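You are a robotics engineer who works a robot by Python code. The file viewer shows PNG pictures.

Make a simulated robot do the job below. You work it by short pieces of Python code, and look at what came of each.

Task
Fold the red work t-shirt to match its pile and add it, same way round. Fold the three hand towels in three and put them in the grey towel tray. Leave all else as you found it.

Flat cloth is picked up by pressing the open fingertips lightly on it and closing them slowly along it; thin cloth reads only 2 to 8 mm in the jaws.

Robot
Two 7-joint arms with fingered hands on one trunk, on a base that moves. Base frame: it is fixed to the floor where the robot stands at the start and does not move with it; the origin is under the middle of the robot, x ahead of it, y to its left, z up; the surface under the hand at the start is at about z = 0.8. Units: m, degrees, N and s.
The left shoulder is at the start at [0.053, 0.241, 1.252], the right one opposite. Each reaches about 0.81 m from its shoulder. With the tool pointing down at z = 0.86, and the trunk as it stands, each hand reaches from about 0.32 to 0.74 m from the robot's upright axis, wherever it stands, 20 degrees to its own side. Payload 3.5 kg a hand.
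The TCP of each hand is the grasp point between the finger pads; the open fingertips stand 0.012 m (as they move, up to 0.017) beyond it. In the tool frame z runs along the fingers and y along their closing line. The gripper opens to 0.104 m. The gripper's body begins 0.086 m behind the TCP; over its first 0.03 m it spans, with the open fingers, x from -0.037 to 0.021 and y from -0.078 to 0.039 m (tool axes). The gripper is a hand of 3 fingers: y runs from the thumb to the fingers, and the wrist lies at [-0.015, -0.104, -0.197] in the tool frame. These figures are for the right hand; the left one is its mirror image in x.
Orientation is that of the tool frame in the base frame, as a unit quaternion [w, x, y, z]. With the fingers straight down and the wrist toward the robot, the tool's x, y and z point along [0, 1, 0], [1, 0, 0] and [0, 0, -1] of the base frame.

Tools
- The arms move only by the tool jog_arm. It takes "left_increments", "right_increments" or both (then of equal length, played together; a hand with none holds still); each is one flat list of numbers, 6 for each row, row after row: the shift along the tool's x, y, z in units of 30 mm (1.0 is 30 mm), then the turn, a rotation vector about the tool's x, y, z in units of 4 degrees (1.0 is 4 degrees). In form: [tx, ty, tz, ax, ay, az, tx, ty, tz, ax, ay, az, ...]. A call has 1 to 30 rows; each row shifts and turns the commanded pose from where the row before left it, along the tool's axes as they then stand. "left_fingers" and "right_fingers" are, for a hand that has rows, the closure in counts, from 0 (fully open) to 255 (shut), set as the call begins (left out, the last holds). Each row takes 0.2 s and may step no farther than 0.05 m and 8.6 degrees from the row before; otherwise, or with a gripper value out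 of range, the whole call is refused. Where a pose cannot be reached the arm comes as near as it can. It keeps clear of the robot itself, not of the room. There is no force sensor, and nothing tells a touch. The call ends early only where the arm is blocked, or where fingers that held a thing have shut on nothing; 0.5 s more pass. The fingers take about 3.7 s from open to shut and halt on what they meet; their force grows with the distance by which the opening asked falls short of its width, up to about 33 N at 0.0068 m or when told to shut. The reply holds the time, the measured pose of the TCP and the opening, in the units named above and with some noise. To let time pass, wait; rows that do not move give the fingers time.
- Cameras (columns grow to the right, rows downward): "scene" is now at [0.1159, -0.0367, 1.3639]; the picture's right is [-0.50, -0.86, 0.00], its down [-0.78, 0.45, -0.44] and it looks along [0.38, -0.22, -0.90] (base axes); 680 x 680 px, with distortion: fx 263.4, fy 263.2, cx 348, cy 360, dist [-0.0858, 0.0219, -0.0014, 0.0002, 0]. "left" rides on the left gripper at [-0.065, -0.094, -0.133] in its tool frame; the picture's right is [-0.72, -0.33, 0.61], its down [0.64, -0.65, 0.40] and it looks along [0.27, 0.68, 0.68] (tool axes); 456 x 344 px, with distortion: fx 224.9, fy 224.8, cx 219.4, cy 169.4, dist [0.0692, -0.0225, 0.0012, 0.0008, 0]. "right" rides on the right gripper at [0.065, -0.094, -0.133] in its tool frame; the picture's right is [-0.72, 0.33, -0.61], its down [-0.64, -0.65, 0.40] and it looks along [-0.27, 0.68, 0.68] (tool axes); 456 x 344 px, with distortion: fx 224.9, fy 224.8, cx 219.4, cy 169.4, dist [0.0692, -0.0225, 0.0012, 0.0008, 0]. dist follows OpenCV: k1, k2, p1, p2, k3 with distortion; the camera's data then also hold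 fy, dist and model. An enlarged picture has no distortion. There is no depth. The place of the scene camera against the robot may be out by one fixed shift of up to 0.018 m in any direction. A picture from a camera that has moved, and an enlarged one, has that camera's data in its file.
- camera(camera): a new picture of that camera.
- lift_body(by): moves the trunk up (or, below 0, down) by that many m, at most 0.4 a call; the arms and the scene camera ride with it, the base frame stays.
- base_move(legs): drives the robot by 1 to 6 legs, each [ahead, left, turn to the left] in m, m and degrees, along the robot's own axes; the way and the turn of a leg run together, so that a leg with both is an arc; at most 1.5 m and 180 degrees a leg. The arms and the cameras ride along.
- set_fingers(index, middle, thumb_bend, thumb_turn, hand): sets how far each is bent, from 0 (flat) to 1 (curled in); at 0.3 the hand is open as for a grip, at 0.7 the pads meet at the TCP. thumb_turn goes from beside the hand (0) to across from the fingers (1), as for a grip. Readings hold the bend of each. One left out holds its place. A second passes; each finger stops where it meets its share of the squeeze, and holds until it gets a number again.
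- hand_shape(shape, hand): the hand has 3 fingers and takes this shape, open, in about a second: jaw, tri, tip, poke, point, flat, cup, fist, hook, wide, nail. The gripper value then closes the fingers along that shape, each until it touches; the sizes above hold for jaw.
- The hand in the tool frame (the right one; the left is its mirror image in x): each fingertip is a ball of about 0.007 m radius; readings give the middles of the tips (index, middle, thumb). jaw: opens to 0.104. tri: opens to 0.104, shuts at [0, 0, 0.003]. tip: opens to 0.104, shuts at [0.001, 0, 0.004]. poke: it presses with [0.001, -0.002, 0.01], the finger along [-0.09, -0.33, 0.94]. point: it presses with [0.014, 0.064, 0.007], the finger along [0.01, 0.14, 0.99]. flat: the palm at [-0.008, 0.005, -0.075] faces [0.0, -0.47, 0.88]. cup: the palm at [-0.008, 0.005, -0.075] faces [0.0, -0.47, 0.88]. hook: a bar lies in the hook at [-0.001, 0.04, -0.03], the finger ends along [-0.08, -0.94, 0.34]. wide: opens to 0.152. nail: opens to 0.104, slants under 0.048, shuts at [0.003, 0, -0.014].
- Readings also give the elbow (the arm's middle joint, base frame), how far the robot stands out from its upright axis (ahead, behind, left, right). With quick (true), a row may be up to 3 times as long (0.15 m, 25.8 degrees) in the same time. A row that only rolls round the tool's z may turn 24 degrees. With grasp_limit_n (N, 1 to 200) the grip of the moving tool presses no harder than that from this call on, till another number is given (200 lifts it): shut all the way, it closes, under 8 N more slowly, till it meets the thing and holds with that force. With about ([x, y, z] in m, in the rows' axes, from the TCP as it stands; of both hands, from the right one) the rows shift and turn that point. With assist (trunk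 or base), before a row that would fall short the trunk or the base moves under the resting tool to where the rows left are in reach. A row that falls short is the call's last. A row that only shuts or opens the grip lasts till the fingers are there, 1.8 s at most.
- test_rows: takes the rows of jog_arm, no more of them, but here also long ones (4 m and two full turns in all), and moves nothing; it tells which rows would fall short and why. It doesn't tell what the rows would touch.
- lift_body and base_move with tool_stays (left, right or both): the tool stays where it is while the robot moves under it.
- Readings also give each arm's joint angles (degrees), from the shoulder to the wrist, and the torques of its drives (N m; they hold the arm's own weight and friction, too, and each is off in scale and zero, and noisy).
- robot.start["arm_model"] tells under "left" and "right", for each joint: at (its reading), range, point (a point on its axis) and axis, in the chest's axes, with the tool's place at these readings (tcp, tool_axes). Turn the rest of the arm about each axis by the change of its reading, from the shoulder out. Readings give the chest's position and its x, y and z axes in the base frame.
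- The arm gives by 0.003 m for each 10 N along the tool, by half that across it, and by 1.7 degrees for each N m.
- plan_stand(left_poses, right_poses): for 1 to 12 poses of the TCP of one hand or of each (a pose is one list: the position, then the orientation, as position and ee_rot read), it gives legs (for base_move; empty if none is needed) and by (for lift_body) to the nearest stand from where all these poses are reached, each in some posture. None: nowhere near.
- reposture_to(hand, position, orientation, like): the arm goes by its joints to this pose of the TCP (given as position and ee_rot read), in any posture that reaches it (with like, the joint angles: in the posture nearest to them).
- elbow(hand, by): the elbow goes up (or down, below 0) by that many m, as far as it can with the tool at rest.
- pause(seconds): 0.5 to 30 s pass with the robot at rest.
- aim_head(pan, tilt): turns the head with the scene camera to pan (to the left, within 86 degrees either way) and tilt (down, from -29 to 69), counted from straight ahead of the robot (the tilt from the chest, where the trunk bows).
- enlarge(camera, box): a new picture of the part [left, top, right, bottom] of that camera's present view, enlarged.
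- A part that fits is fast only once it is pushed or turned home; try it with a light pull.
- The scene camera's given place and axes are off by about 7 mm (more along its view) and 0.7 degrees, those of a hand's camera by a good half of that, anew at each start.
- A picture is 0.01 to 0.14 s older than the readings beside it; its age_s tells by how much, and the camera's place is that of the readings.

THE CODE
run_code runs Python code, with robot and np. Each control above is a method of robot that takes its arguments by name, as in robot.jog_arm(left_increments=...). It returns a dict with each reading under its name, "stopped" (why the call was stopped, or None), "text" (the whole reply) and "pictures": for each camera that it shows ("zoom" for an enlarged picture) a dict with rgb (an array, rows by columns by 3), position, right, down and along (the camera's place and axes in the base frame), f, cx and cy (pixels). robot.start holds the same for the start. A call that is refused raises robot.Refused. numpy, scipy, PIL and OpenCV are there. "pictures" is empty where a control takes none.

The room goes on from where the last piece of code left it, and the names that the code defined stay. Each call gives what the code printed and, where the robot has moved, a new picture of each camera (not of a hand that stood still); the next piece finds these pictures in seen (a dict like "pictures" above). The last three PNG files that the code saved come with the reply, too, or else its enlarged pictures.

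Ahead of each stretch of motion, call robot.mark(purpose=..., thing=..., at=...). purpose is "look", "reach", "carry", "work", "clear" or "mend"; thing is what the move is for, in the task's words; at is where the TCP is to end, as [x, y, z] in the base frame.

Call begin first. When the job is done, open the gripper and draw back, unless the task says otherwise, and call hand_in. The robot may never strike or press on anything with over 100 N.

Request:
begin()

```text
The code runs in /workdir/runs/start0.
time_s: 0.0
left_position: [0.4687, 0.0646, 1.0236]
left_ee_rot: [0.001, 0.706, 0.708, 0.0]
left_grip_width: 0.1037
left_shape: jaw
left_bend: [0.3, 0.3, 0.3, 0.97]
left_fingertips: [[-0.0063, 0.0578, 0.0027], [0.011, 0.0596, 0.0038], [0.0001, -0.0595, 0.0022]]
left_joint angles: [76.0, 26.7, -75.4, 117.3, 39.6, -98.3, 80.0]
left_joint torques: [8.87, -1.12, 5.33, 1.54, -0.4, 0.16, 0.1]
left_elbow: [0.322, 0.351, 1.166]
right_position: [0.4597, -0.3252, 1.0156]
right_ee_rot: [0.0, 0.707, 0.707, 0.0]
right_grip_width: 0.1037
right_shape: jaw
right_bend: [0.3, 0.3, 0.3, 0.97]
right_fingertips: [[0.0055, 0.0579, 0.0028], [-0.0118, 0.0594, 0.0049], [-0.0002, -0.0591, 0.0022]]
right_joint angles: [24.2, 44.2, -4.8, 124.7, 39.6, -95.1, 26.7]
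right_joint torques: [5.89, 5.43, 4.65, 3.25, -0.15, 0.51, -0.01]
right_elbow: [0.151, -0.449, 1.055]
trunk travel left (down, up): [-0.348, 0.406]
robot x, y, heading: [-0.0018, 0.0003, -0.1]
stands out: [0.54, 0.24, 0.42, 0.52]
chest position: [0.0332, -0.0, 1.254]
chest axes: [[0.9957, 0.0, -0.0921], [0.0, 1.0, 0.0], [0.0921, 0.0, 0.9957]]
head pan, tilt: [-30.2, 64.2]
at 0 s; pictures: scene, right, left
```

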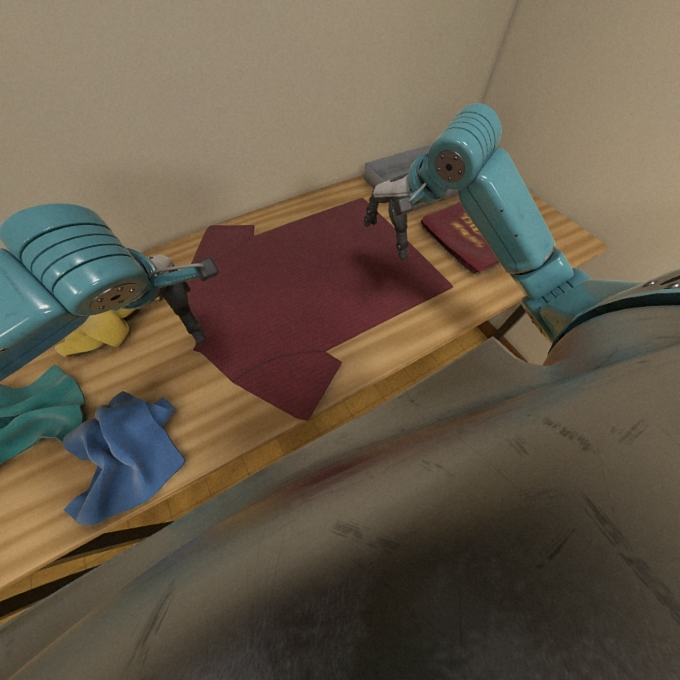

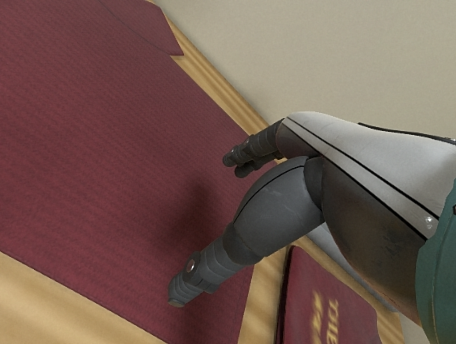

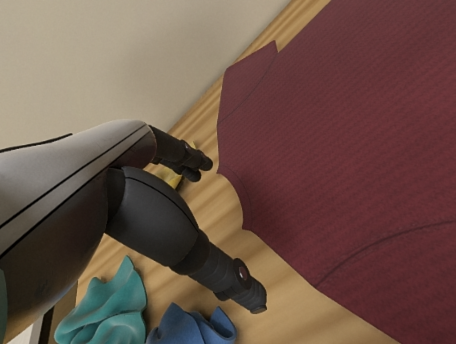

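```python
import json
s=robot.start
print(s.keys())
for k,v in s.items():
    if k not in('pictures','text'): print(k, v)
for c,p in s['pictures'].items():
    print(c,{k:(v if k!='rgb' else v.shape) for k,v in p.items()})
r=robot.enlarge(camera='scene',box=[340,120,620,330])
print(r['text'])
print({k:(v if k!='rgb' else v.shape) for k,v in r['pictures']['zoom'].items()})
r=robot.enlarge(camera='scene',box=[0,280,260,540])
r=robot.enlarge(camera='right',box=[250,220,410,344])
```

```text
dict_keys(['stopped', 'text', 'time_s', 'left_position', 'left_ee_rot', 'left_grip_width', 'left_shape', 'left_bend', 'left_fingertips', 'left_joint angles', 'left_joint torques', 'left_elbow', 'right_position', 'right_ee_rot', 'right_grip_width', 'right_shape', 'right_bend', 'right_fingertips', 'right_joint angles', 'right_joint torques', 'right_elbow', 'trunk travel left (down, up)', 'robot x, y, heading', 'stands out', 'chest position', 'chest axes', 'head pan, tilt', 'pictures', 'arm_model'])
stopped None
time_s 0.0
left_position [0.4687, 0.0646, 1.0236]
left_ee_rot [0.001, 0.706, 0.708, 0.0]
left_grip_width 0.1037
left_shape jaw
left_bend [0.3, 0.3, 0.3, 0.97]
left_fingertips [[-0.0063, 0.0578, 0.0027], [0.011, 0.0596, 0.0038], [0.0001, -0.0595, 0.0022]]
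left_joint angles [76.0, 26.7, -75.4, 117.3, 39.6, -98.3, 80.0]
left_joint torques [8.87, -1.12, 5.33, 1.54, -0.4, 0.16, 0.1]
left_elbow [0.322, 0.351, 1.166]
right_position [0.4597, -0.3252, 1.0156]
right_ee_rot [0.0, 0.707, 0.707, 0.0]
right_grip_width 0.1037
right_shape jaw
right_bend [0.3, 0.3, 0.3, 0.97]
right_fingertips [[0.0055, 0.0579, 0.0028], [-0.0118, 0.0594, 0.0049], [-0.0002, -0.0591, 0.0022]]
right_joint angles [24.2, 44.2, -4.8, 124.7, 39.6, -95.1, 26.7]
right_joint torques [5.89, 5.43, 4.65, 3.25, -0.15, 0.51, -0.01]
right_elbow [0.151, -0.449, 1.055]
trunk travel left (down, up) [-0.348, 0.406]
robot x, y, heading [-0.0018, 0.0003, -0.1]
stands out [0.54, 0.24, 0.42, 0.52]
chest position [0.0332, -0.0, 1.254]
chest axes [[0.9957, 0.0, -0.0921], [0.0, 1.0, 0.0], [0.0921, 0.0, 0.9957]]
head pan, tilt [-30.2, 64.2]
arm_model {'left': {'at': [75.98, 26.66, -75.37, 117.28, 39.58, -98.26, 79.99], 'range': [[-66.0, 170.0], [-23.0, 147.0], [-147.0, 147.0], [2.0, 144.0], [-164.0, 164.0], [-115.0, 115.0], [-172.0, 172.0]], 'point': [[0.02, 0.1735, 0.0], [0.02, 0.2405, 0.0], [0.0985, 0.2811, -0.0196], [0.2954, 0.351, -0.0613], [0.3267, 0.2643, -0.045], [0.3326, 0.0799, -0.0027], [0.3696, 0.0798, -0.0434]], 'axis': [[0.0, -1.0, 0.0], [0.2422, 0.0, 0.9702], [-0.8671, -0.4487, 0.2164], [-0.1244, -0.2257, -0.9662], [-0.0313, 0.9742, -0.2236], [-0.7278, -0.1756, -0.6629], [-0.6735, 0.0005, 0.7392]], 'slides': [False, False, False, False, False, False, False], 'tcp': [0.4549, 0.0646, -0.1894], 'tool_axes': [[-0.0009, 1.0, -0.0015], [0.9957, 0.001, 0.093], [0.093, -0.0014, -0.9957]]}, 'right': {'at': [24.22, 44.21, -4.78, 124.74, 39.59, -95.09, 26.67], 'range': [[-66.0, 170.0], [-23.0, 147.0], [-147.0, 147.0], [2.0, 144.0], [-164.0, 164.0], [-115.0, 115.0], [-172.0, 172.0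]], 'point': [[0.02, -0.1735, 0.0], [0.02, -0.2405, 0.0], [0.0466, -0.3036, -0.0591], [0.1355, -0.4491, -0.1869], [0.211, -0.4248, -0.1373], [0.3244, -0.3403, -0.0114], [0.3614, -0.3403, -0.0521]], 'axis': [[0.0, -1.0, 0.0], [-0.912, 0.0, -0.4102], [0.294, -0.6973, -0.6537], [-0.209, -0.7142, 0.6679], [0.5989, 0.4465, 0.6648], [0.3315, -0.8939, 0.3017], [0.673, 0.0, -0.7396]], 'slides': [False, False, False, False, False, False, False], 'tcp': [0.4466, -0.3252, -0.1982], 'tool_axes': [[0.0005, 1.0, 0.0004], [0.9957, -0.0005, 0.0924], [0.0924, 0.0004, -0.9957]]}}
scene {'position': array([ 0.1159, -0.0367,  1.3639]), 'right': array([-0.5032, -0.8642,  0.    ]), 'down': array([-0.778 ,  0.453 , -0.4353]), 'along': array([ 0.3762, -0.219 , -0.9003]), 'f': 263.4, 'cx': 348.0, 'cy': 360.0, 'fy': 263.2, 'dist': array([-0.0858,  0.0219, -0.0014,  0.0002,  0.    ]), 'model': 'radial', 'age_s': 0.041, 'rgb': (680, 680, 3)}
right {'position': array([ 0.3664, -0.2595,  1.1482]), 'right': array([ 0.3255, -0.7194,  0.6136]), 'down': array([-0.6529, -0.6404, -0.4044]), 'along': array([ 0.6839, -0.2691, -0.6782]), 'f': 224.9, 'cx': 219.4, 'cy': 169.4, 'fy': 224.8, 'dist': array([ 0.0692, -0.0225,  0.0012,  0.0008,  0.    ]), 'model': 'radial', 'age_s': 0.05, 'rgb': (344, 456, 3)}
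left {'position': array([ 3.7470e-01, -3.0000e-04,  1.1575e+00]), 'right': array([-0.3247, -0.7208, -0.6125]), 'down': array([-0.6529,  0.6393, -0.4061]), 'along': array([ 0.6842,  0.2681, -0.6783]), 'f': 224.9, 'cx': 219.4, 'cy': 169.4, 'fy': 224.8, 'dist': array([ 0.0692, -0.0225,  0.0012,  0.0008,  0.    ]), 'model': 'radial', 'age_s': 0.016, 'rgb': (344, 456, 3)}
2.24 times; it has an f, cx and cy of its own
{'position': array([ 0.1159, -0.0367,  1.3639]), 'right': array([-0.5032, -0.8642,  0.    ]), 'down': array([-0.778 ,  0.453 , -0.4353]), 'along': array([ 0.3762, -0.219 , -0.9003]), 'f': 589.6, 'cx': 19.1, 'cy': 664.4, 'age_s': 0.041, 'rgb': (680, 680, 3)}
at 0 s; pictures: 002_zoom.png, 003_zoom.png, 004_zoom.png
```

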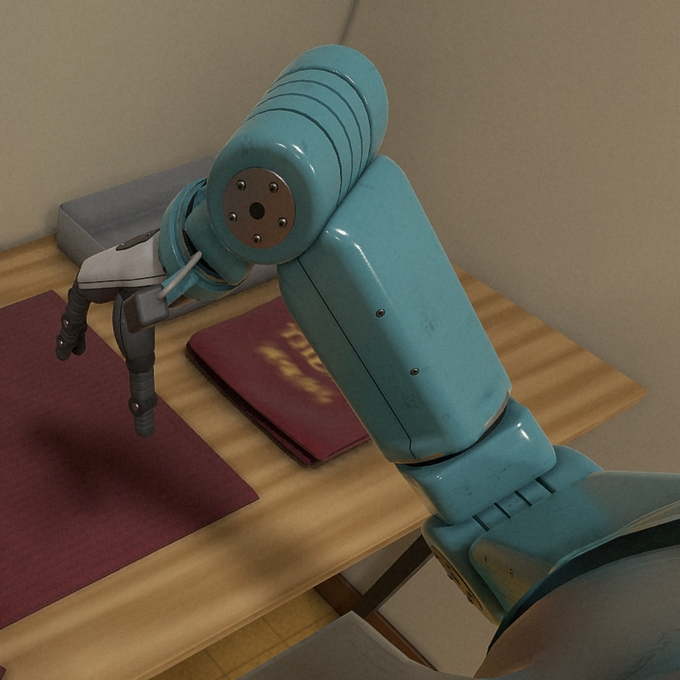

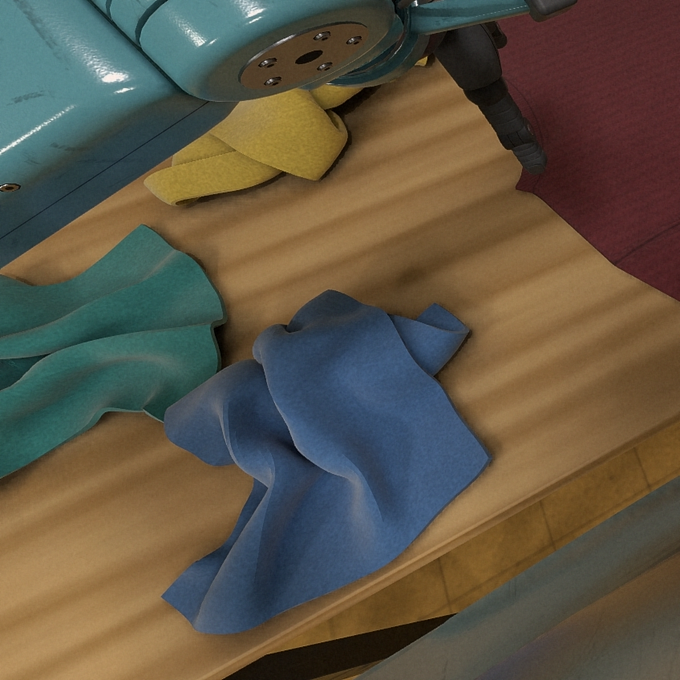

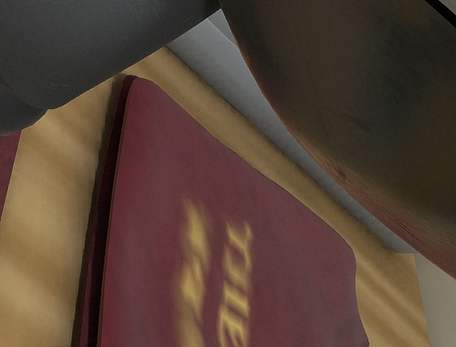

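```python
import cv2, numpy as np
from PIL import Image
from scipy.spatial.transform import Rotation as Rot
np.set_printoptions(precision=4,suppress=True,linewidth=160)
def K(p): return np.array([[p['f'],0,p['cx']],[0,p.get('fy',p['f']),p['cy']],[0,0,1.]])
def D(p): return np.array(p['dist'],float) if 'dist' in p and p['dist'] is not None else np.zeros(5)
def Rm(p): return np.array([p['right'],p['down'],p['along']],float)
def ray(p,uv):
    uv=np.array(uv,float).reshape(-1,1,2)
    n=cv2.undistortPointsIter(uv,K(p),D(p),None,None,(cv2.TERM_CRITERIA_COUNT|cv2.TERM_CRITERIA_EPS,100,1e-9)).reshape(-1,2)
    d=np.c_[n,np.ones(len(n))]@Rm(p)
    return d/np.linalg.norm(d,axis=1)[:,None]
def onz(p,uv,z=0.8):
    d=ray(p,uv); o=np.array(p['position'])
    return o+d*((z-o[2])/d[:,2])[:,None]
def proj(p,X):
    X=np.array(X,float).reshape(-1,3)
    c=(X-np.array(p['position']))@Rm(p).T
    x=c[:,0]/c[:,2]; y=c[:,1]/c[:,2]; k1,k2,p1,p2,k3=D(p)
    r2=x*x+y*y; f=1+k1*r2+k2*r2**2+k3*r2**3
    xd=x*f+2*p1*x*y+p2*(r2+2*x*x); yd=y*f+p1*(r2+2*y*y)+2*p2*x*y
    k=K(p); uv=np.c_[xd*k[0,0]+k[0,2],yd*k[1,1]+k[1,2]]
    uv[(c[:,2]<=0.01)|((r2>(4.5 if k1<=0 else 2.2))&(k1!=0))]=-1e4
    return uv
def tri(obs):
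    A=np.zeros((3,3));b=np.zeros(3)
    for p,uv in obs:
        d=ray(p,uv)[0];M=np.eye(3)-np.outer(d,d);A+=M;b+=M@np.array(p['position'])
    X=np.linalg.solve(A,b)
    return X,[np.linalg.norm(np.cross(X-p['position'],ray(p,uv)[0])) for p,uv in obs]
def ortho(p,xr,yr,z=0.8,res=0.001,fn=None,grid=0.05,gain=1.0,pts=None):
    # image up = +x, image left = +y
    xs=np.arange(xr[1],xr[0],-res); ys=np.arange(yr[1],yr[0],-res)
    Y,X=np.meshgrid(ys,xs)
    uv=proj(p,np.c_[X.ravel(),Y.ravel(),np.full(X.size,z)]).astype(np.float32)
    im=cv2.remap(np.ascontiguousarray(p['rgb']),uv[:,0].reshape(X.shape),uv[:,1].reshape(X.shape),cv2.INTER_CUBIC)
    im=np.clip(im.astype(float)*gain,0,255).astype(np.uint8)
    if grid:
        ov=im.copy()
        for gx in np.arange(np.ceil(xr[0]/grid)*grid,xr[1],grid):
            r=int(round((xr[1]-gx)/res)); cv2.line(ov,(0,r),(im.shape[1],r),(255,255,255),1)
        for gy in np.arange(np.ceil(yr[0]/grid)*grid,yr[1],grid):
            c=int(round((yr[1]-gy)/res)); cv2.line(ov,(c,0),(c,im.shape[0]),(255,255,255),1)
        im=cv2.addWeighted(im,0.8,ov,0.2,0)
        for gx in np.arange(np.ceil(xr[0]/grid)*grid,xr[1],grid):
            r=int(round((xr[1]-gx)/res)); cv2.putText(im,'%.2f'%gx,(2,r-2),0,0.38,(255,255,255),1,cv2.LINE_AA)
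        for gy in np.arange(np.ceil(yr[0]/grid)*grid,yr[1],grid):
            c=int(round((yr[1]-gy)/res)); cv2.putText(im,'%.2f'%gy,(c+1,11),0,0.35,(255,255,255),1,cv2.LINE_AA)
    if pts is not None:
        for q in pts: cv2.circle(im,(int(round((yr[1]-q[1])/res)),int(round((xr[1]-q[0])/res))),3,(0,255,0),1)
    if fn: Image.fromarray(im).save(fn)
    return im
P0=robot.start['pictures']
ortho(P0['scene'],(0.1,1.0),(-1.1,0.7),res=0.0015,fn='o0.png',grid=0.1,gain=1.3)
robot.mark(purpose='look',thing='hand towels',at=[0.4687,0.0646,1.0236])
r=robot.aim_head(pan=30,tilt=55)
print(r['text'])
P1=r['pictures']
ortho(P1['scene'],(0.1,1.0),(-0.6,1.2),res=0.0015,fn='o1.png',grid=0.1,gain=1.3)
```

```text
time_s: 1.7
left_position: [0.4687, 0.0646, 1.0236]
left_ee_rot: [0.001, 0.706, 0.708, 0.0]
left_grip_width: 0.1037
left_shape: jaw
left_bend: [0.3, 0.3, 0.3, 0.97]
left_fingertips: [[-0.0063, 0.0578, 0.0027], [0.011, 0.0596, 0.0038], [0.0001, -0.0595, 0.0022]]
left_joint angles: [76.0, 26.7, -75.4, 117.3, 39.6, -98.3, 80.0]
left_joint torques: [8.66, -0.96, 5.34, 1.7, -0.37, 0.15, 0.09]
left_elbow: [0.322, 0.351, 1.166]
right_position: [0.4597, -0.3252, 1.0156]
right_ee_rot: [0.0, 0.707, 0.707, 0.0]
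right_grip_width: 0.1037
right_shape: jaw
right_bend: [0.3, 0.3, 0.3, 0.97]
right_fingertips: [[0.0055, 0.0579, 0.0028], [-0.0118, 0.0594, 0.0049], [-0.0002, -0.0591, 0.0022]]
right_joint angles: [24.2, 44.2, -4.8, 124.7, 39.6, -95.1, 26.7]
right_joint torques: [5.75, 5.26, 4.56, 2.95, -0.16, 0.49, 0.0]
right_elbow: [0.151, -0.449, 1.055]
trunk travel left (down, up): [-0.348, 0.406]
robot x, y, heading: [-0.0018, 0.0003, -0.1]
stands out: [0.54, 0.24, 0.42, 0.52]
chest position: [0.0332, -0.0, 1.254]
chest axes: [[0.9957, 0.0, -0.0921], [0.0, 1.0, 0.0], [0.0921, 0.0, 0.9957]]
head pan, tilt: [30.1, 54.9]
Traceback (most recent call last):
  File "code2", line 60, in <module>
    ortho(P1['scene'],(0.1,1.0),(-0.6,1.2),res=0.0015,fn='o1.png',grid=0.1,gain=1.3)
          ~~^^^^^^^^^
KeyError: 'scene'
at 2 s; pictures: scene, o0.png
```

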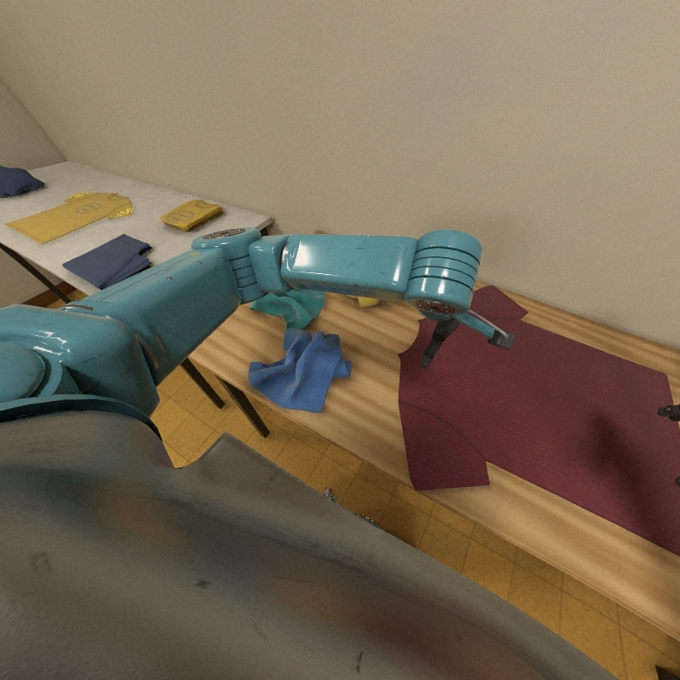

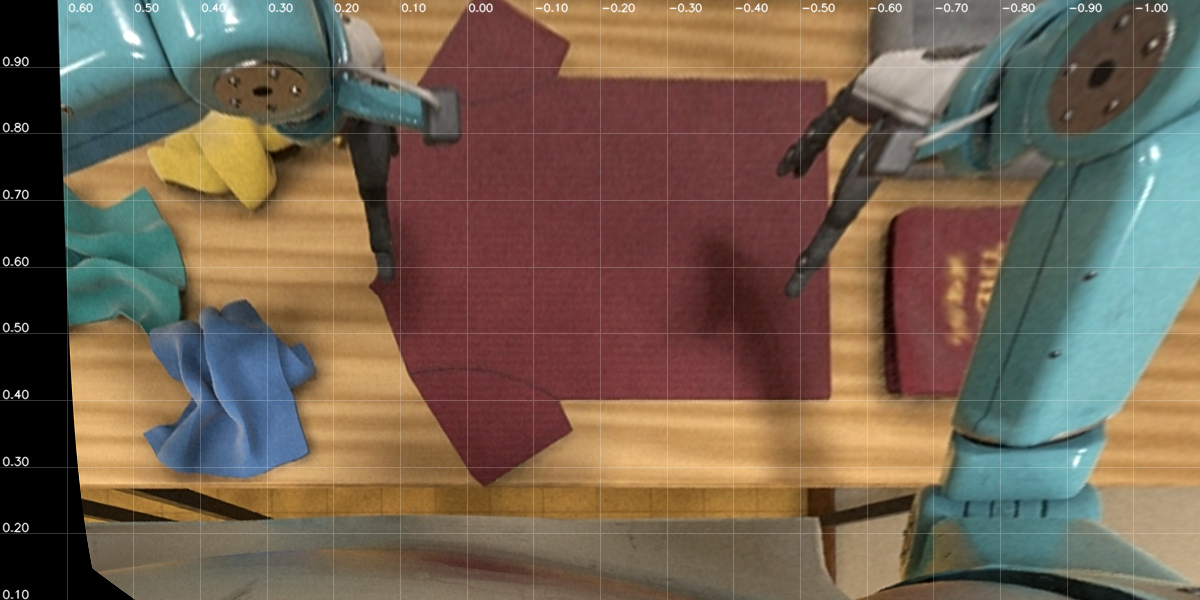

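```python
P1=dict(seen)
ortho(P1['scene'],(0.1,1.2),(-0.6,1.2),res=0.0015,fn='o1.png',grid=0.1,gain=1.3)
r=robot.enlarge(camera='scene',box=[0,120,240,360]); Image.fromarray(r['pictures']['zoom']['rgb']).save('z1.png')
r=robot.enlarge(camera='scene',box=[220,240,420,440]); Image.fromarray(r['pictures']['zoom']['rgb']).save('z2.png'); Zb=r['pictures']['zoom']
```

```text
at 2 s; pictures: o1.png, z1.png, z2.png
```

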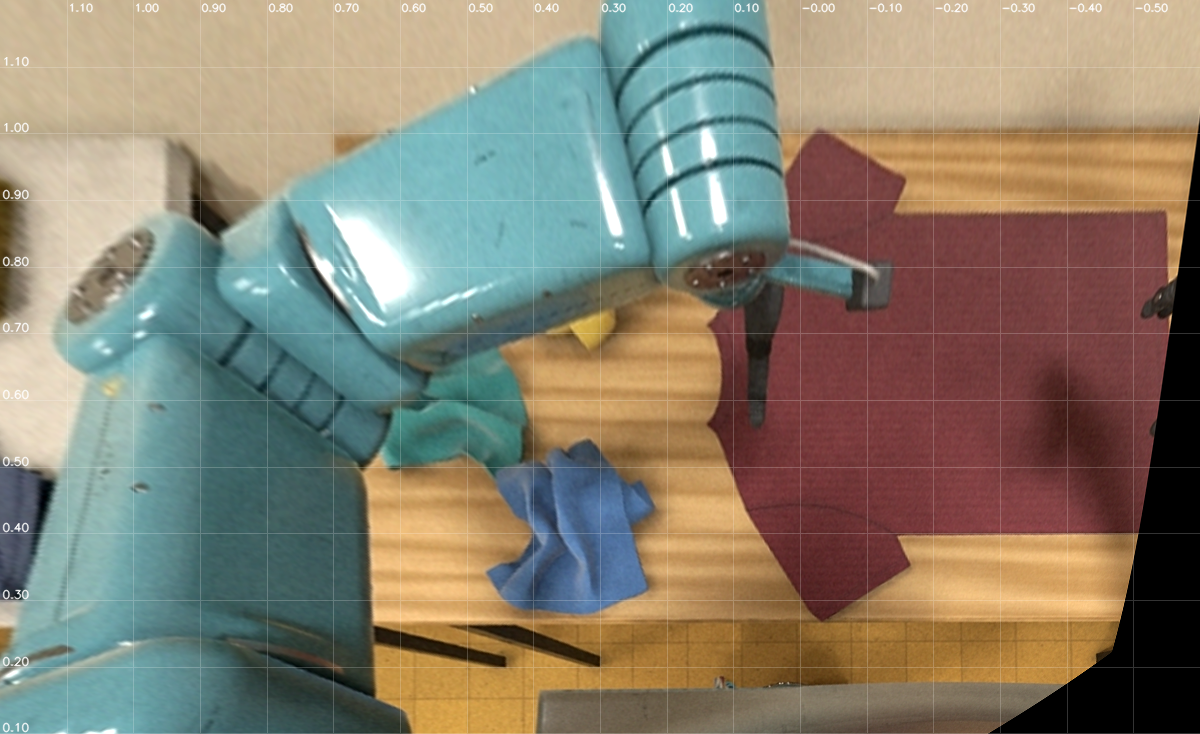

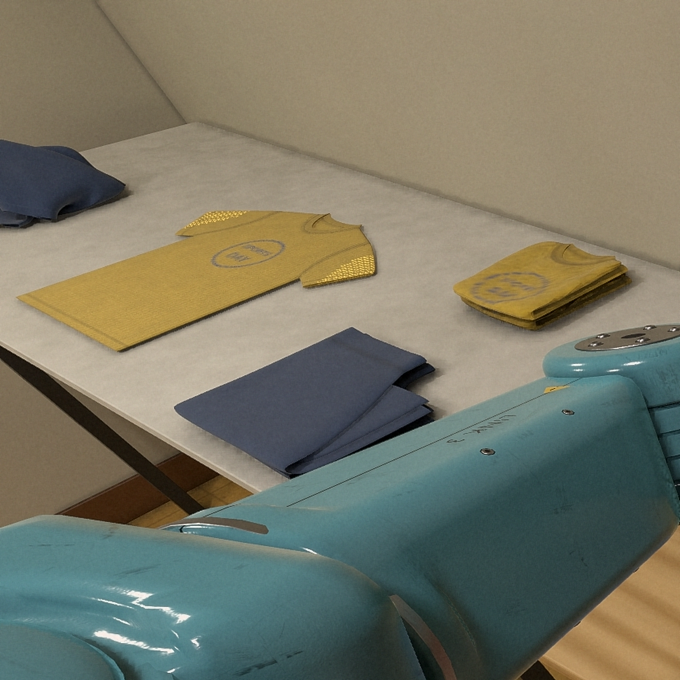

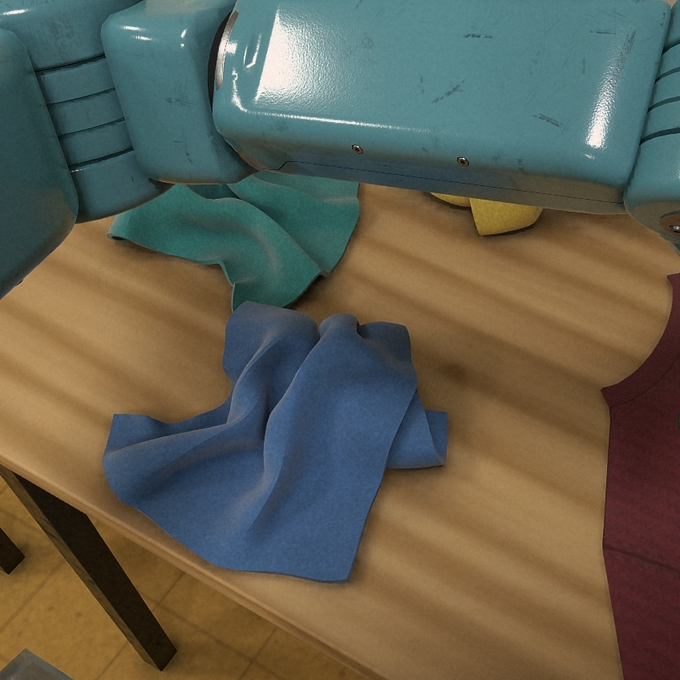

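```python
robot.mark(purpose='look',thing='red t-shirt pile and grey towel tray',at=[0.4597,-0.3252,1.0156])
r=robot.aim_head(pan=-60,tilt=45)
def cam(c='scene'):
    r=robot.camera(camera=c); return r['pictures'][c]
def zoom(c,box,fn=None):
    r=robot.enlarge(camera=c,box=[int(b) for b in box]); z=r['pictures']['zoom']
    if fn: Image.fromarray(z['rgb']).save(fn)
    return z
p=cam(); P2=p; print(p['position'])
ortho(p,(0.1,1.1),(-1.4,-0.2),res=0.0012,fn='o1.png',grid=0.1,gain=1.3)
z=zoom('right',[260,210,456,344],'z1.png'); Zr=z
ortho(P0['right'],(0.3,1.1),(-1.2,-0.4),res=0.001,fn='o2.png',grid=0.1,gain=1.3,z=0.82)
```

```text
[ 0.1027 -0.0865  1.3933]
at 4 s; pictures: scene, o1.png, z1.png, o2.png
```

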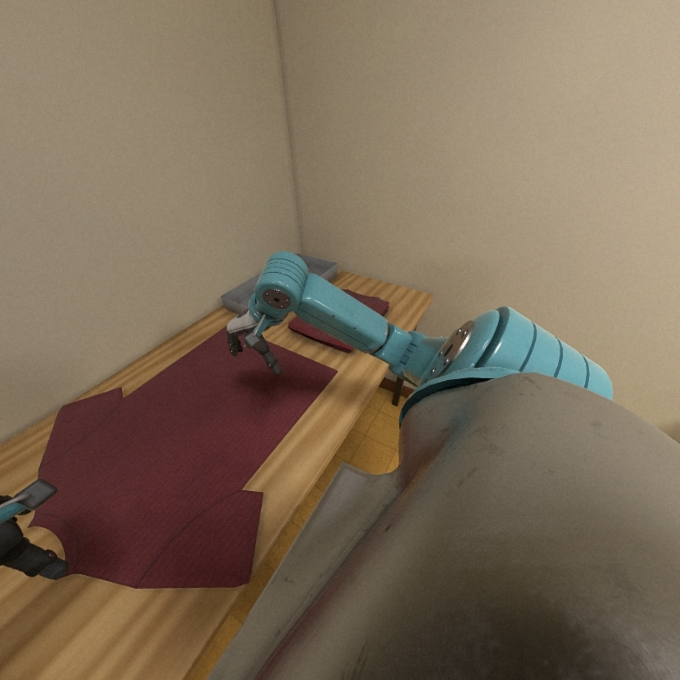

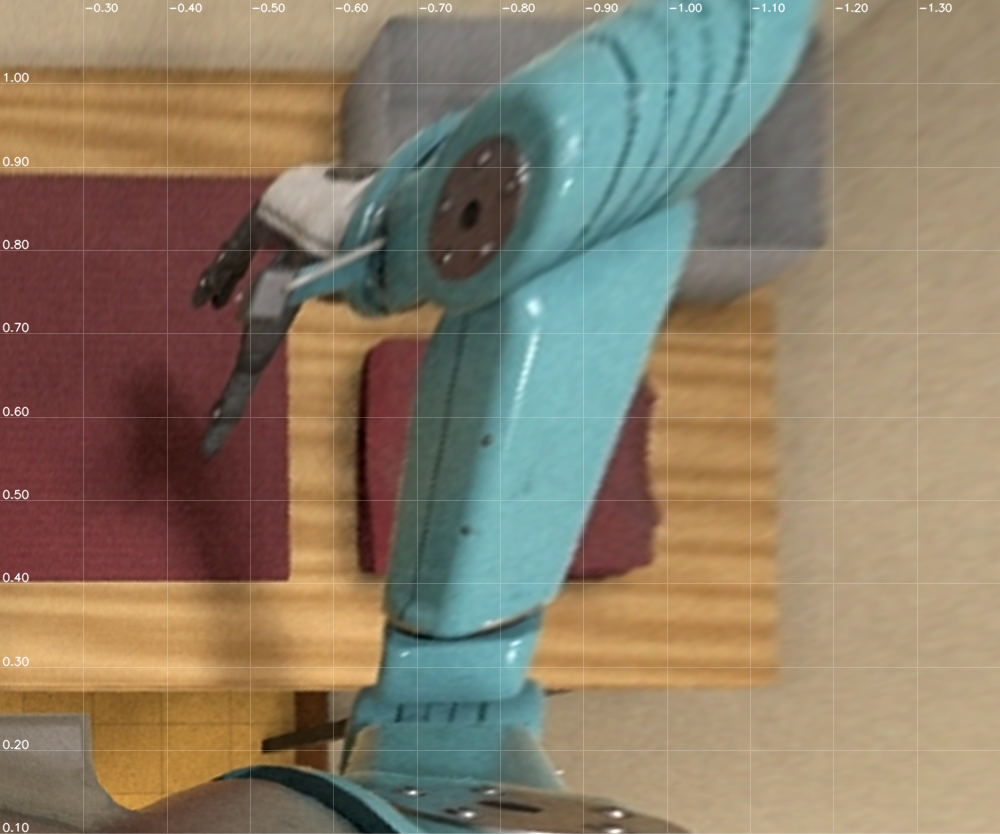

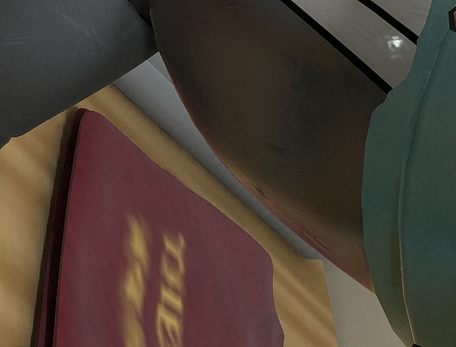

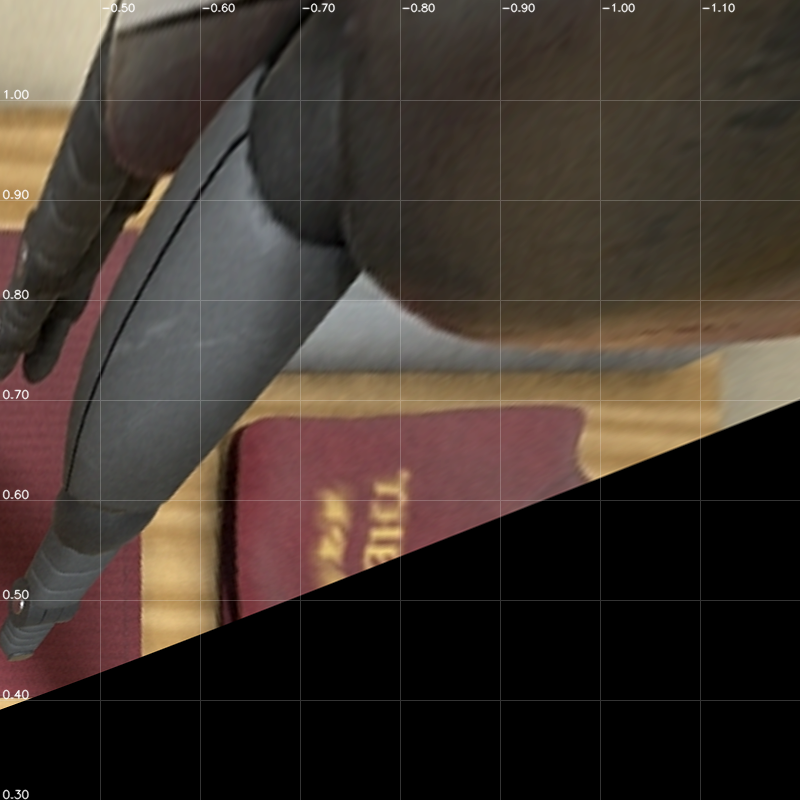

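```python
q=[0,0.7071,0.7071,0]
for name,L,R_ in [('near',[[0.30,-0.04,0.81],[0.70,-0.04,0.83]],[[0.42,-0.52,0.81],[0.58,-0.52,0.83]]),
                  ('far',[[0.97,-0.05,0.81],[0.59,-0.05,0.83]],[[0.86,-0.52,0.81],[0.70,-0.52,0.83]]),
                  ('far2',[[0.86,-0.0,0.81],[0.70,-0.0,0.83]],[[0.86,-0.52,0.81],[0.70,-0.52,0.83]]),
                  ('tray',[[0.87,-0.7,0.83]],[[0.87,-0.97,0.83]])]:
    r=robot.plan_stand(left_poses=[l+q for l in L],right_poses=[l+q for l in R_])
    print(name,r['text'])
zl=zoom('left',[200,20,320,110],'z1.png'); zr=zoom('right',[110,0,230,90],'z2.png')
z=zoom('scene',[20,360,160,500],'z3.png'); zs=z
```

```text
near legs: [[0.15, -0.3, 0.0]]
by: 0.0
far legs: None
by: None
far2 legs: [[0.15, -0.225, 0.0]]
by: -0.1
tray legs: None
by: None
at 4 s; pictures: scene, z1.png, z2.png, z3.png
```

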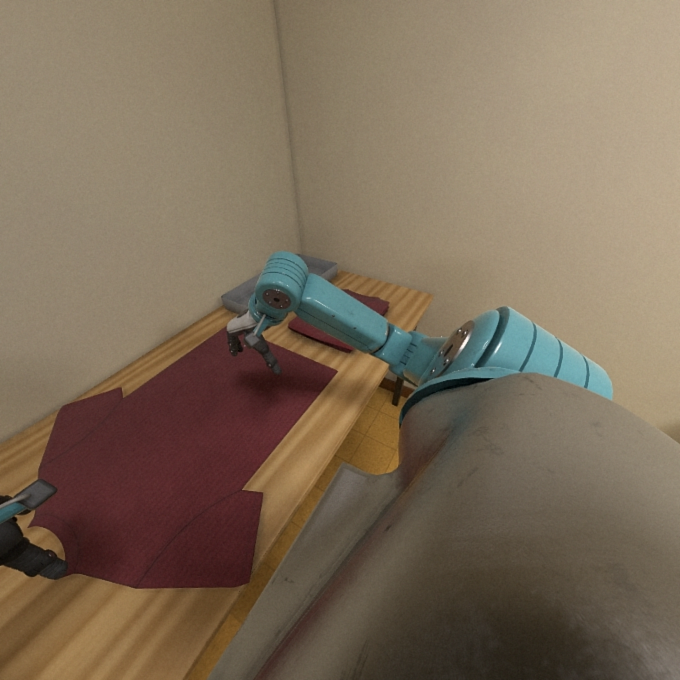

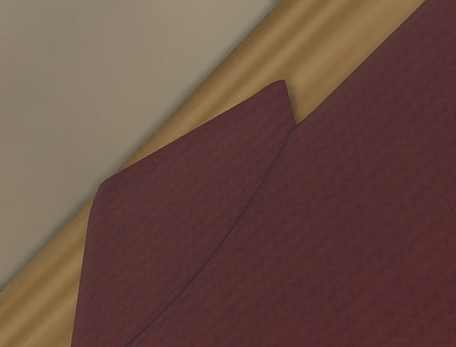

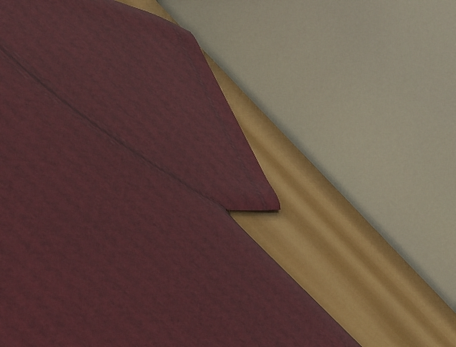

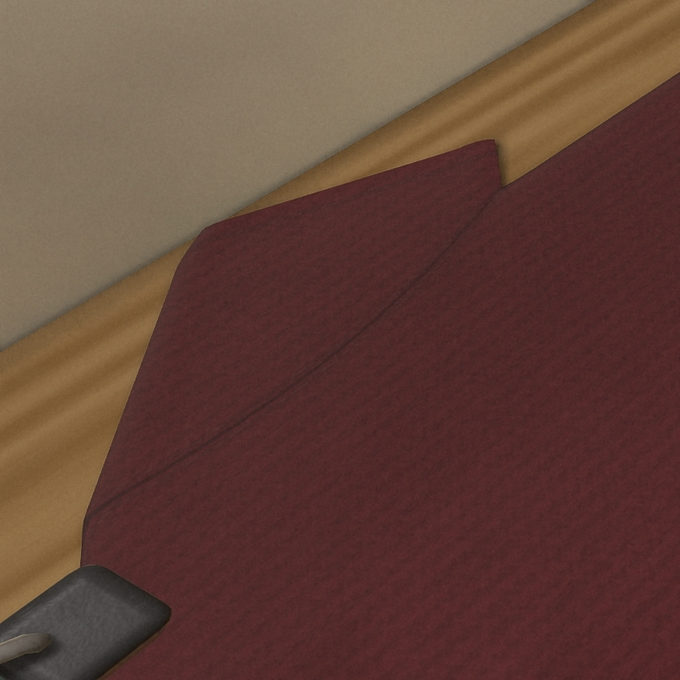

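```python
for nm,a,b,c in [('under',(284.5,79.5),(280,209),(495,139)),('armpit',(297,126),(227,212),(503,189)),('tip',(101,184),(191,33),(204,229))]:
    print(nm,tri([(zl,a),(zr,b)]),tri([(zl,a),(zr,b),(zs,c)]))
    print('   ',onz(zl,a),onz(zr,b),onz(zs,c))
# neck corner near
print(tri([(P0['left'],(243.5,229)),(P0['scene'],(194,349))]))
print(tri([(P0['left'],(243.5,229)),(P1['scene'],(399,355))]))
print(onz(P0['left'],[(243.5,229),(217,172),(314,286)]))
print(onz(P0['scene'],[(194,349),(229,378),(308,420),(341,362),(326,351),(453,287),(363,198),(254,225),(210,225)]))
# fingertip check
def pose(r,h): 
    q=r[h+'_ee_rot']; return np.array(r[h+'_position']),Rot.from_quat([q[1],q[2],q[3],q[0]])
def tips(r,h):
    p_,R_=pose(r,h); return p_+R_.apply(r[h+'_fingertips'])
for c in ['scene','left','right']:
    im=P0[c]['rgb'].copy(); im=cv2.resize(im,None,fx=2,fy=2,interpolation=cv2.INTER_CUBIC)
    for h in ['left','right']:
        for uv in proj(P0[c],tips(robot.start,h)):
            cv2.circle(im,(int(uv[0]*2+1),int(uv[1]*2+1)),3,(0,255,0),1)
    if c=='scene': im=im[300:760,280:900]
    Image.fromarray(im).save('t_%s.png'%c)
```

```text
under (array([ 0.9572, -0.1598,  0.7978]), [np.float64(0.001626054019395429), np.float64(0.0016260540193953606)]) (array([ 0.9515, -0.1583,  0.798 ]), [np.float64(0.004491347547864094), np.float64(0.0024519853986720436), np.float64(0.006179988461099714)])
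    [[ 0.9568 -0.1595  0.8   ]] [[ 0.9504 -0.1608  0.8   ]] [[ 0.9389 -0.155   0.8   ]]
armpit (array([ 0.9145, -0.1405,  0.7926]), [np.float64(0.001318716787191123), np.float64(0.0013187167871912527)]) (array([ 0.9101, -0.1389,  0.792 ]), [np.float64(0.004376995190767903), np.float64(0.0026931586414567043), np.float64(0.006625851808356561)])
    [[ 0.9059 -0.1382  0.8   ]] [[ 0.9008 -0.1433  0.8   ]] [[ 0.8898 -0.1347  0.8   ]]
tip (array([ 1.0443, -0.0258,  0.796 ]), [np.float64(0.0018049180450894905), np.float64(0.0018049180450892197)]) (array([ 1.0395, -0.0245,  0.7955]), [np.float64(0.004678664510090861), np.float64(0.002506315866226225), np.float64(0.0064400244886102884)])
    [[ 1.0406 -0.0257  0.8   ]] [[ 1.0327 -0.0295  0.8   ]] [[ 1.0225 -0.022   0.8   ]]
(array([0.5716, 0.146 , 0.803 ]), [np.float64(0.0036032969253955954), np.float64(0.0036032969253955017)])
(array([0.5557, 0.1362, 0.8212]), [np.float64(0.00802166138458108), np.float64(0.008021661384581375)])
[[0.5755 0.1509 0.8   ]
 [0.7341 0.1494 0.8   ]
 [0.4447 0.0929 0.8   ]]
[[ 0.5713  0.1436  0.8   ]
 [ 0.4511  0.0907  0.8   ]
 [ 0.2706 -0.027   0.8   ]
 [ 0.3553 -0.1569  0.8   ]
 [ 0.3992 -0.14    0.8   ]
 [ 0.3998 -0.5429  0.8   ]
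 [ 0.874  -0.5393  0.8   ]
 [ 0.9342 -0.1547  0.8   ]
 [ 1.0168 -0.0271  0.8   ]]
at 4 s; pictures: t_scene.png, t_left.png, t_right.png
```

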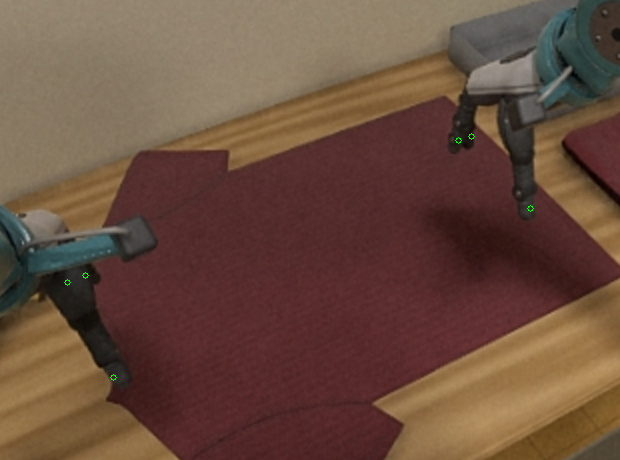

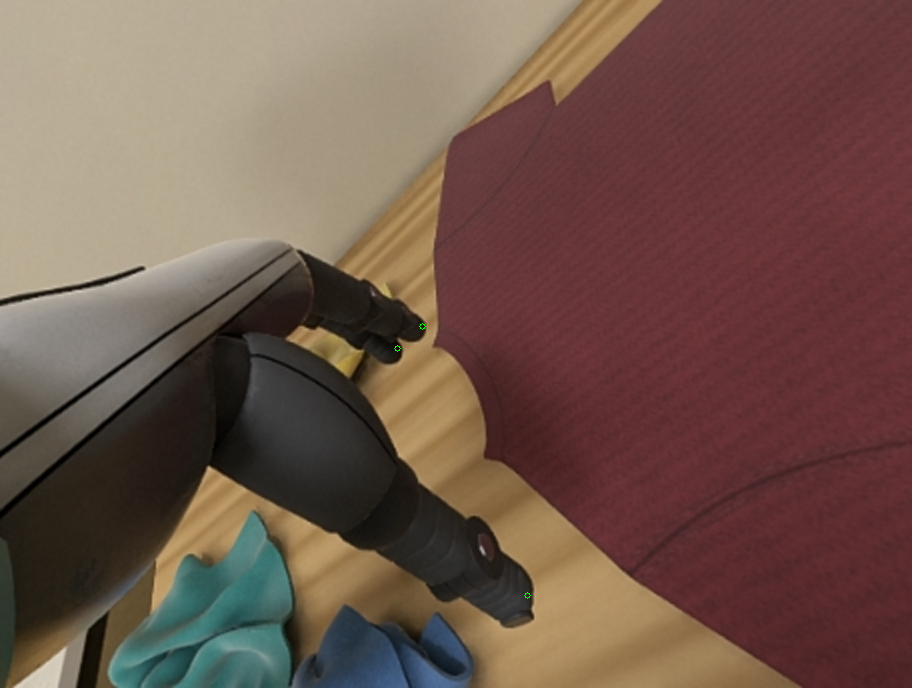

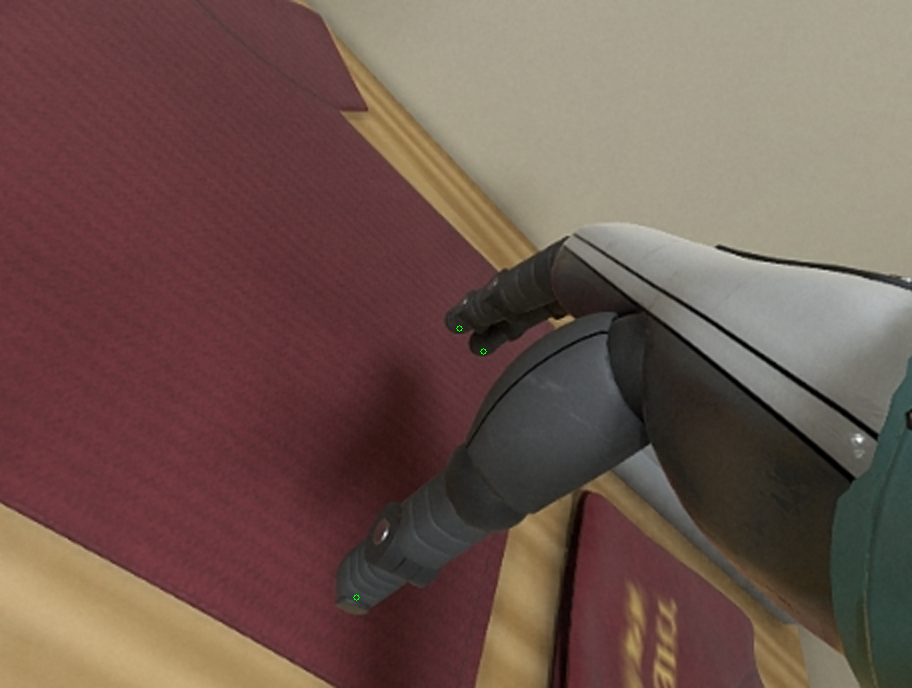

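```python
print(tri([(P0['scene'],(492,337)),(P2,(343,463))]))
print(tri([(P0['scene'],(528,365)),(P2,(378,475))]))
for pp,uv in [(P0['scene'],(492,337)),(P2,(343,463)),(P1['scene'],(224,433))]:
    print(pp['position'],[onz(pp,uv,z)[0] for z in (1.2,1.1,1.0,0.8,0.3)])
def to_rows(p0,R0,path):
    rows=[]
    for p1,R1 in path:
        rows+=list(R0.inv().apply(p1-p0)/0.03)+list(np.degrees((R0.inv()*R1).as_rotvec())/4)
        p0,R0=p1,R1
    return [float(x) for x in rows]
RD=Rot.from_matrix(np.array([[0,1,0],[1,0,0],[0,0,-1.]]).T)
pL,RL=pose(robot.start,'left')
for x in (0.7,0.75,0.8,0.85,0.9,0.95):
    r=robot.test_rows(left_increments=to_rows(pL,RL,[(np.array([x,0.24,0.81]),RD)]))
    print(x,r['text'])
for x in (0.35,0.3,0.25,0.2,0.15):
    r=robot.test_rows(left_increments=to_rows(pL,RL,[(np.array([x,0.24,0.81]),RD)]))
    print(x,r['text'])
z=zoom('scene',[200,380,460,680],'z3.png')
```

```text
(array([ 0.1386, -0.142 ,  1.2418]), [np.float64(0.0005002218369798255), np.float64(0.0005002218369798673)])
(array([ 0.1165, -0.1444,  1.245 ]), [np.float64(0.00018358126741138228), np.float64(0.00018358126741135566)])
[ 0.1159 -0.0367  1.3639] [array([ 0.147 , -0.1782,  1.2   ]), array([ 0.166 , -0.2646,  1.1   ]), array([ 0.185 , -0.3509,  1.    ]), array([ 0.2229, -0.5236,  0.8   ]), array([ 0.3178, -0.9553,  0.3   ])]
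[ 0.1027 -0.0865  1.3933] [array([ 0.1478, -0.1572,  1.2   ]), array([ 0.1711, -0.1938,  1.1   ]), array([ 0.1945, -0.2303,  1.    ]), array([ 0.2411, -0.3035,  0.8   ]), array([ 0.3578, -0.4863,  0.3   ])]
[0.1283 0.0437 1.3769] [array([0.1379, 0.1498, 1.2   ]), array([0.1433, 0.2098, 1.1   ]), array([0.1488, 0.2698, 1.    ]), array([0.1596, 0.3899, 0.8   ]), array([0.1867, 0.6899, 0.3   ])]
0.7 left hand would fall short: row 1 (row 1: the arm is stretched; short by 0.016 m and 0.0 degrees; the last pose is in reach with the trunk moved by -0.1 m; with assist the robot looks for a place from which the rows are in reach)
left fingertips at the last pose, as now bent (base frame): [[0.758, 0.233, 0.807], [0.759, 0.25, 0.806], [0.641, 0.24, 0.808]]
0.75 left hand would fall short: row 1 (row 1: the arm is stretched; short by 0.068 m and 0.0 degrees; the last pose is in reach with the trunk moved by -0.2 m; with assist the robot looks for a place from which the rows are in reach)
left fingertips at the last pose, as now bent (base frame): [[0.808, 0.233, 0.807], [0.809, 0.25, 0.806], [0.691, 0.24, 0.808]]
0.8 left hand would fall short: row 1 (row 1: the arm is stretched; short by 0.119 m and 0.0 degrees; the last pose is in reach with the trunk moved by -0.3 m; with assist the robot looks for a place from which the rows are in reach)
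left fingertips at the last pose, as now bent (base frame): [[0.858, 0.233, 0.807], [0.859, 0.25, 0.806], [0.741, 0.24, 0.808]]
0.85 left hand would fall short: row 1 (row 1: the arm is stretched; short by 0.169 m and 0.0 degrees; the last pose is in reach with the trunk moved by -0.3 m; with assist the robot looks for a place from which the rows are in reach)
left fingertips at the last pose, as now bent (base frame): [[0.908, 0.233, 0.807], [0.909, 0.25, 0.806], [0.791, 0.239, 0.808]]
0.9 left hand would fall short: row 1 (row 1: the arm is stretched; short by 0.218 m and 0.0 degrees; no clear posture reaches the last pose from here; it does with the base 0.1 m ahead and 0.0 to the left and the trunk moved by -0.3; with assist the robot looks for a place from which the rows are in reach)
left fingertips at the last pose, as now bent (base frame): [[0.958, 0.233, 0.807], [0.959, 0.25, 0.806], [0.841, 0.239, 0.808]]
0.95 left hand would fall short: row 1 (row 1: the arm is stretched; short by 0.267 m and 0.0 degrees; no clear posture reaches the last pose from here; it does with the base 0.2 m ahead and 0.0 to the left and the trunk moved by -0.3; with assist the robot looks for a place from which the rows are in reach)
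left fingertips at the last pose, as now bent (base frame): [[1.008, 0.233, 0.807], [1.009, 0.25, 0.806], [0.891, 0.239, 0.808]]
0.35 every row is in reach
left fingertips at the last pose, as now bent (base frame): [[0.408, 0.234, 0.807], [0.409, 0.251, 0.806], [0.291, 0.24, 0.808]]
0.3 every row is in reach
left fingertips at the last pose, as now bent (base frame): [[0.358, 0.234, 0.807], [0.359, 0.251, 0.806], [0.241, 0.24, 0.808]]
0.25 every row is in reach
left fingertips at the last pose, as now bent (base frame): [[0.308, 0.234, 0.807], [0.309, 0.251, 0.806], [0.191, 0.24, 0.808]]
0.2 left hand would fall short: row 1 (row 1: joint 4 at its end (1 is at the shoulder); short by 0.189 m and 0.0 degrees; another posture of the arm reaches the last pose; with assist the robot looks for a place from which the rows are in reach)
left fingertips at the last pose, as now bent (base frame): [[0.258, 0.234, 0.807], [0.259, 0.251, 0.806], [0.141, 0.241, 0.808]]
0.15 left hand would fall short: row 1 (row 1: joint 4 at its end (1 is at the shoulder); short by 0.251 m and 0.0 degrees; another posture of the arm reaches the last pose; with assist the robot looks for a place from which the rows are in reach)
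left fingertips at the last pose, as now bent (base frame): [[0.208, 0.234, 0.807], [0.209, 0.251, 0.806], [0.091, 0.241, 0.808]]
at 4 s; pictures: scene, z3.png
```

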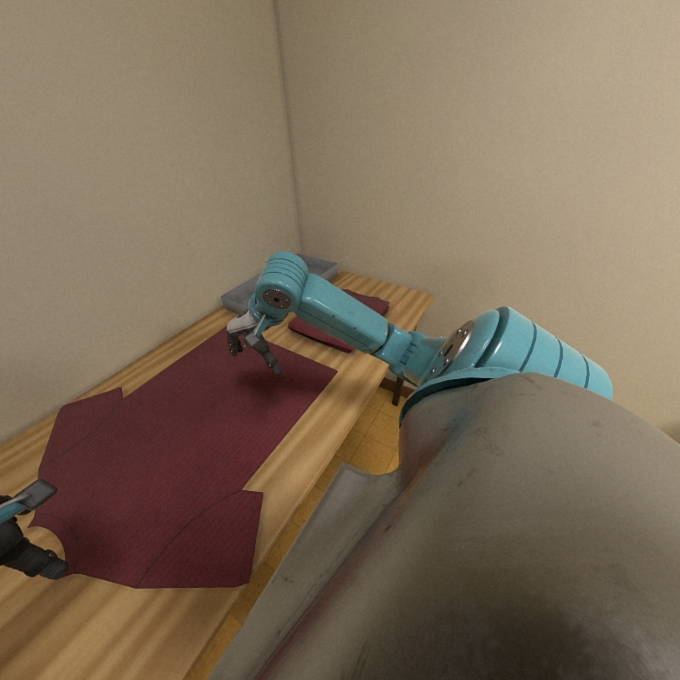

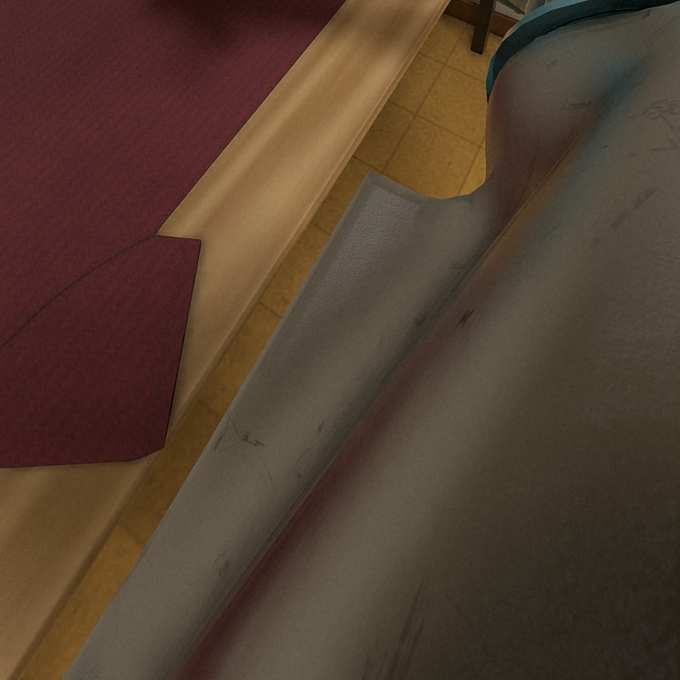

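```python
S=dict(robot.start)
def upd(r):
    global S
    for k,v in r.items():
        if k not in('pictures',): S[k]=v
    if r.get('stopped'): print('STOPPED:',r['stopped'])
    return r
def show(*keys):
    for k in ['time_s','left_position','left_ee_rot','left_grip_width','right_position','right_ee_rot','right_grip_width','robot x, y, heading']+list(keys): print(k,S[k])
robot.mark(purpose='reach',thing='red work t-shirt',at=[0.35,-0.2,1.02])
r=upd(robot.base_move(legs=[[-0.11,-0.27,0]])); print(r['text'])
r=upd(robot.aim_head(pan=-5,tilt=52))
p=cam(); P3=p
ortho(p,(0.15,1.1),(-1.2,0.5),res=0.0014,fn='o1.png',grid=0.1,gain=1.3)
pr=cam('right'); pl=cam('left'); P3r=pr; P3l=pl
ortho(pr,(0.3,1.1),(-1.2,-0.3),res=0.001,fn='o2.png',grid=0.1,gain=1.3,z=0.8)
```

```text
time_s: 6.1
left_position: [0.3583, -0.1968, 1.0237]
left_ee_rot: [0.001, 0.706, 0.708, 0.0]
left_grip_width: 0.1037
left_shape: jaw
left_bend: [0.3, 0.3, 0.3, 0.97]
left_fingertips: [[-0.0063, 0.0578, 0.0027], [0.011, 0.0596, 0.0038], [0.0001, -0.0595, 0.0022]]
left_joint angles: [76.0, 26.7, -75.4, 117.3, 39.6, -98.3, 80.0]
left_joint torques: [8.51, -1.21, 5.19, 1.61, -0.4, 0.13, 0.12]
left_elbow: [0.211, 0.09, 1.166]
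right_position: [0.3497, -0.5866, 1.0154]
right_ee_rot: [0.0, 0.706, 0.708, 0.0]
right_grip_width: 0.1037
right_shape: jaw
right_bend: [0.3, 0.3, 0.3, 0.97]
right_fingertips: [[0.0055, 0.0579, 0.0028], [-0.0118, 0.0594, 0.0049], [-0.0002, -0.0591, 0.0022]]
right_joint angles: [24.2, 44.2, -4.8, 124.7, 39.6, -95.1, 26.7]
right_joint torques: [5.91, 5.23, 4.92, 3.0, -0.11, 0.52, 0.02]
right_elbow: [0.041, -0.711, 1.055]
trunk travel left (down, up): [-0.348, 0.406]
robot x, y, heading: [-0.1056, -0.2616, 0.3]
stands out: [0.54, 0.24, 0.41, 0.53]
chest position: [-0.0773, -0.2621, 1.254]
chest axes: [[0.9958, 0.0014, -0.092], [-0.0014, 1.0, 0.0004], [0.092, -0.0002, 0.9958]]
head pan, tilt: [-60.0, 44.9]
at 8 s; pictures: scene, right, left, o1.png, o2.png
```

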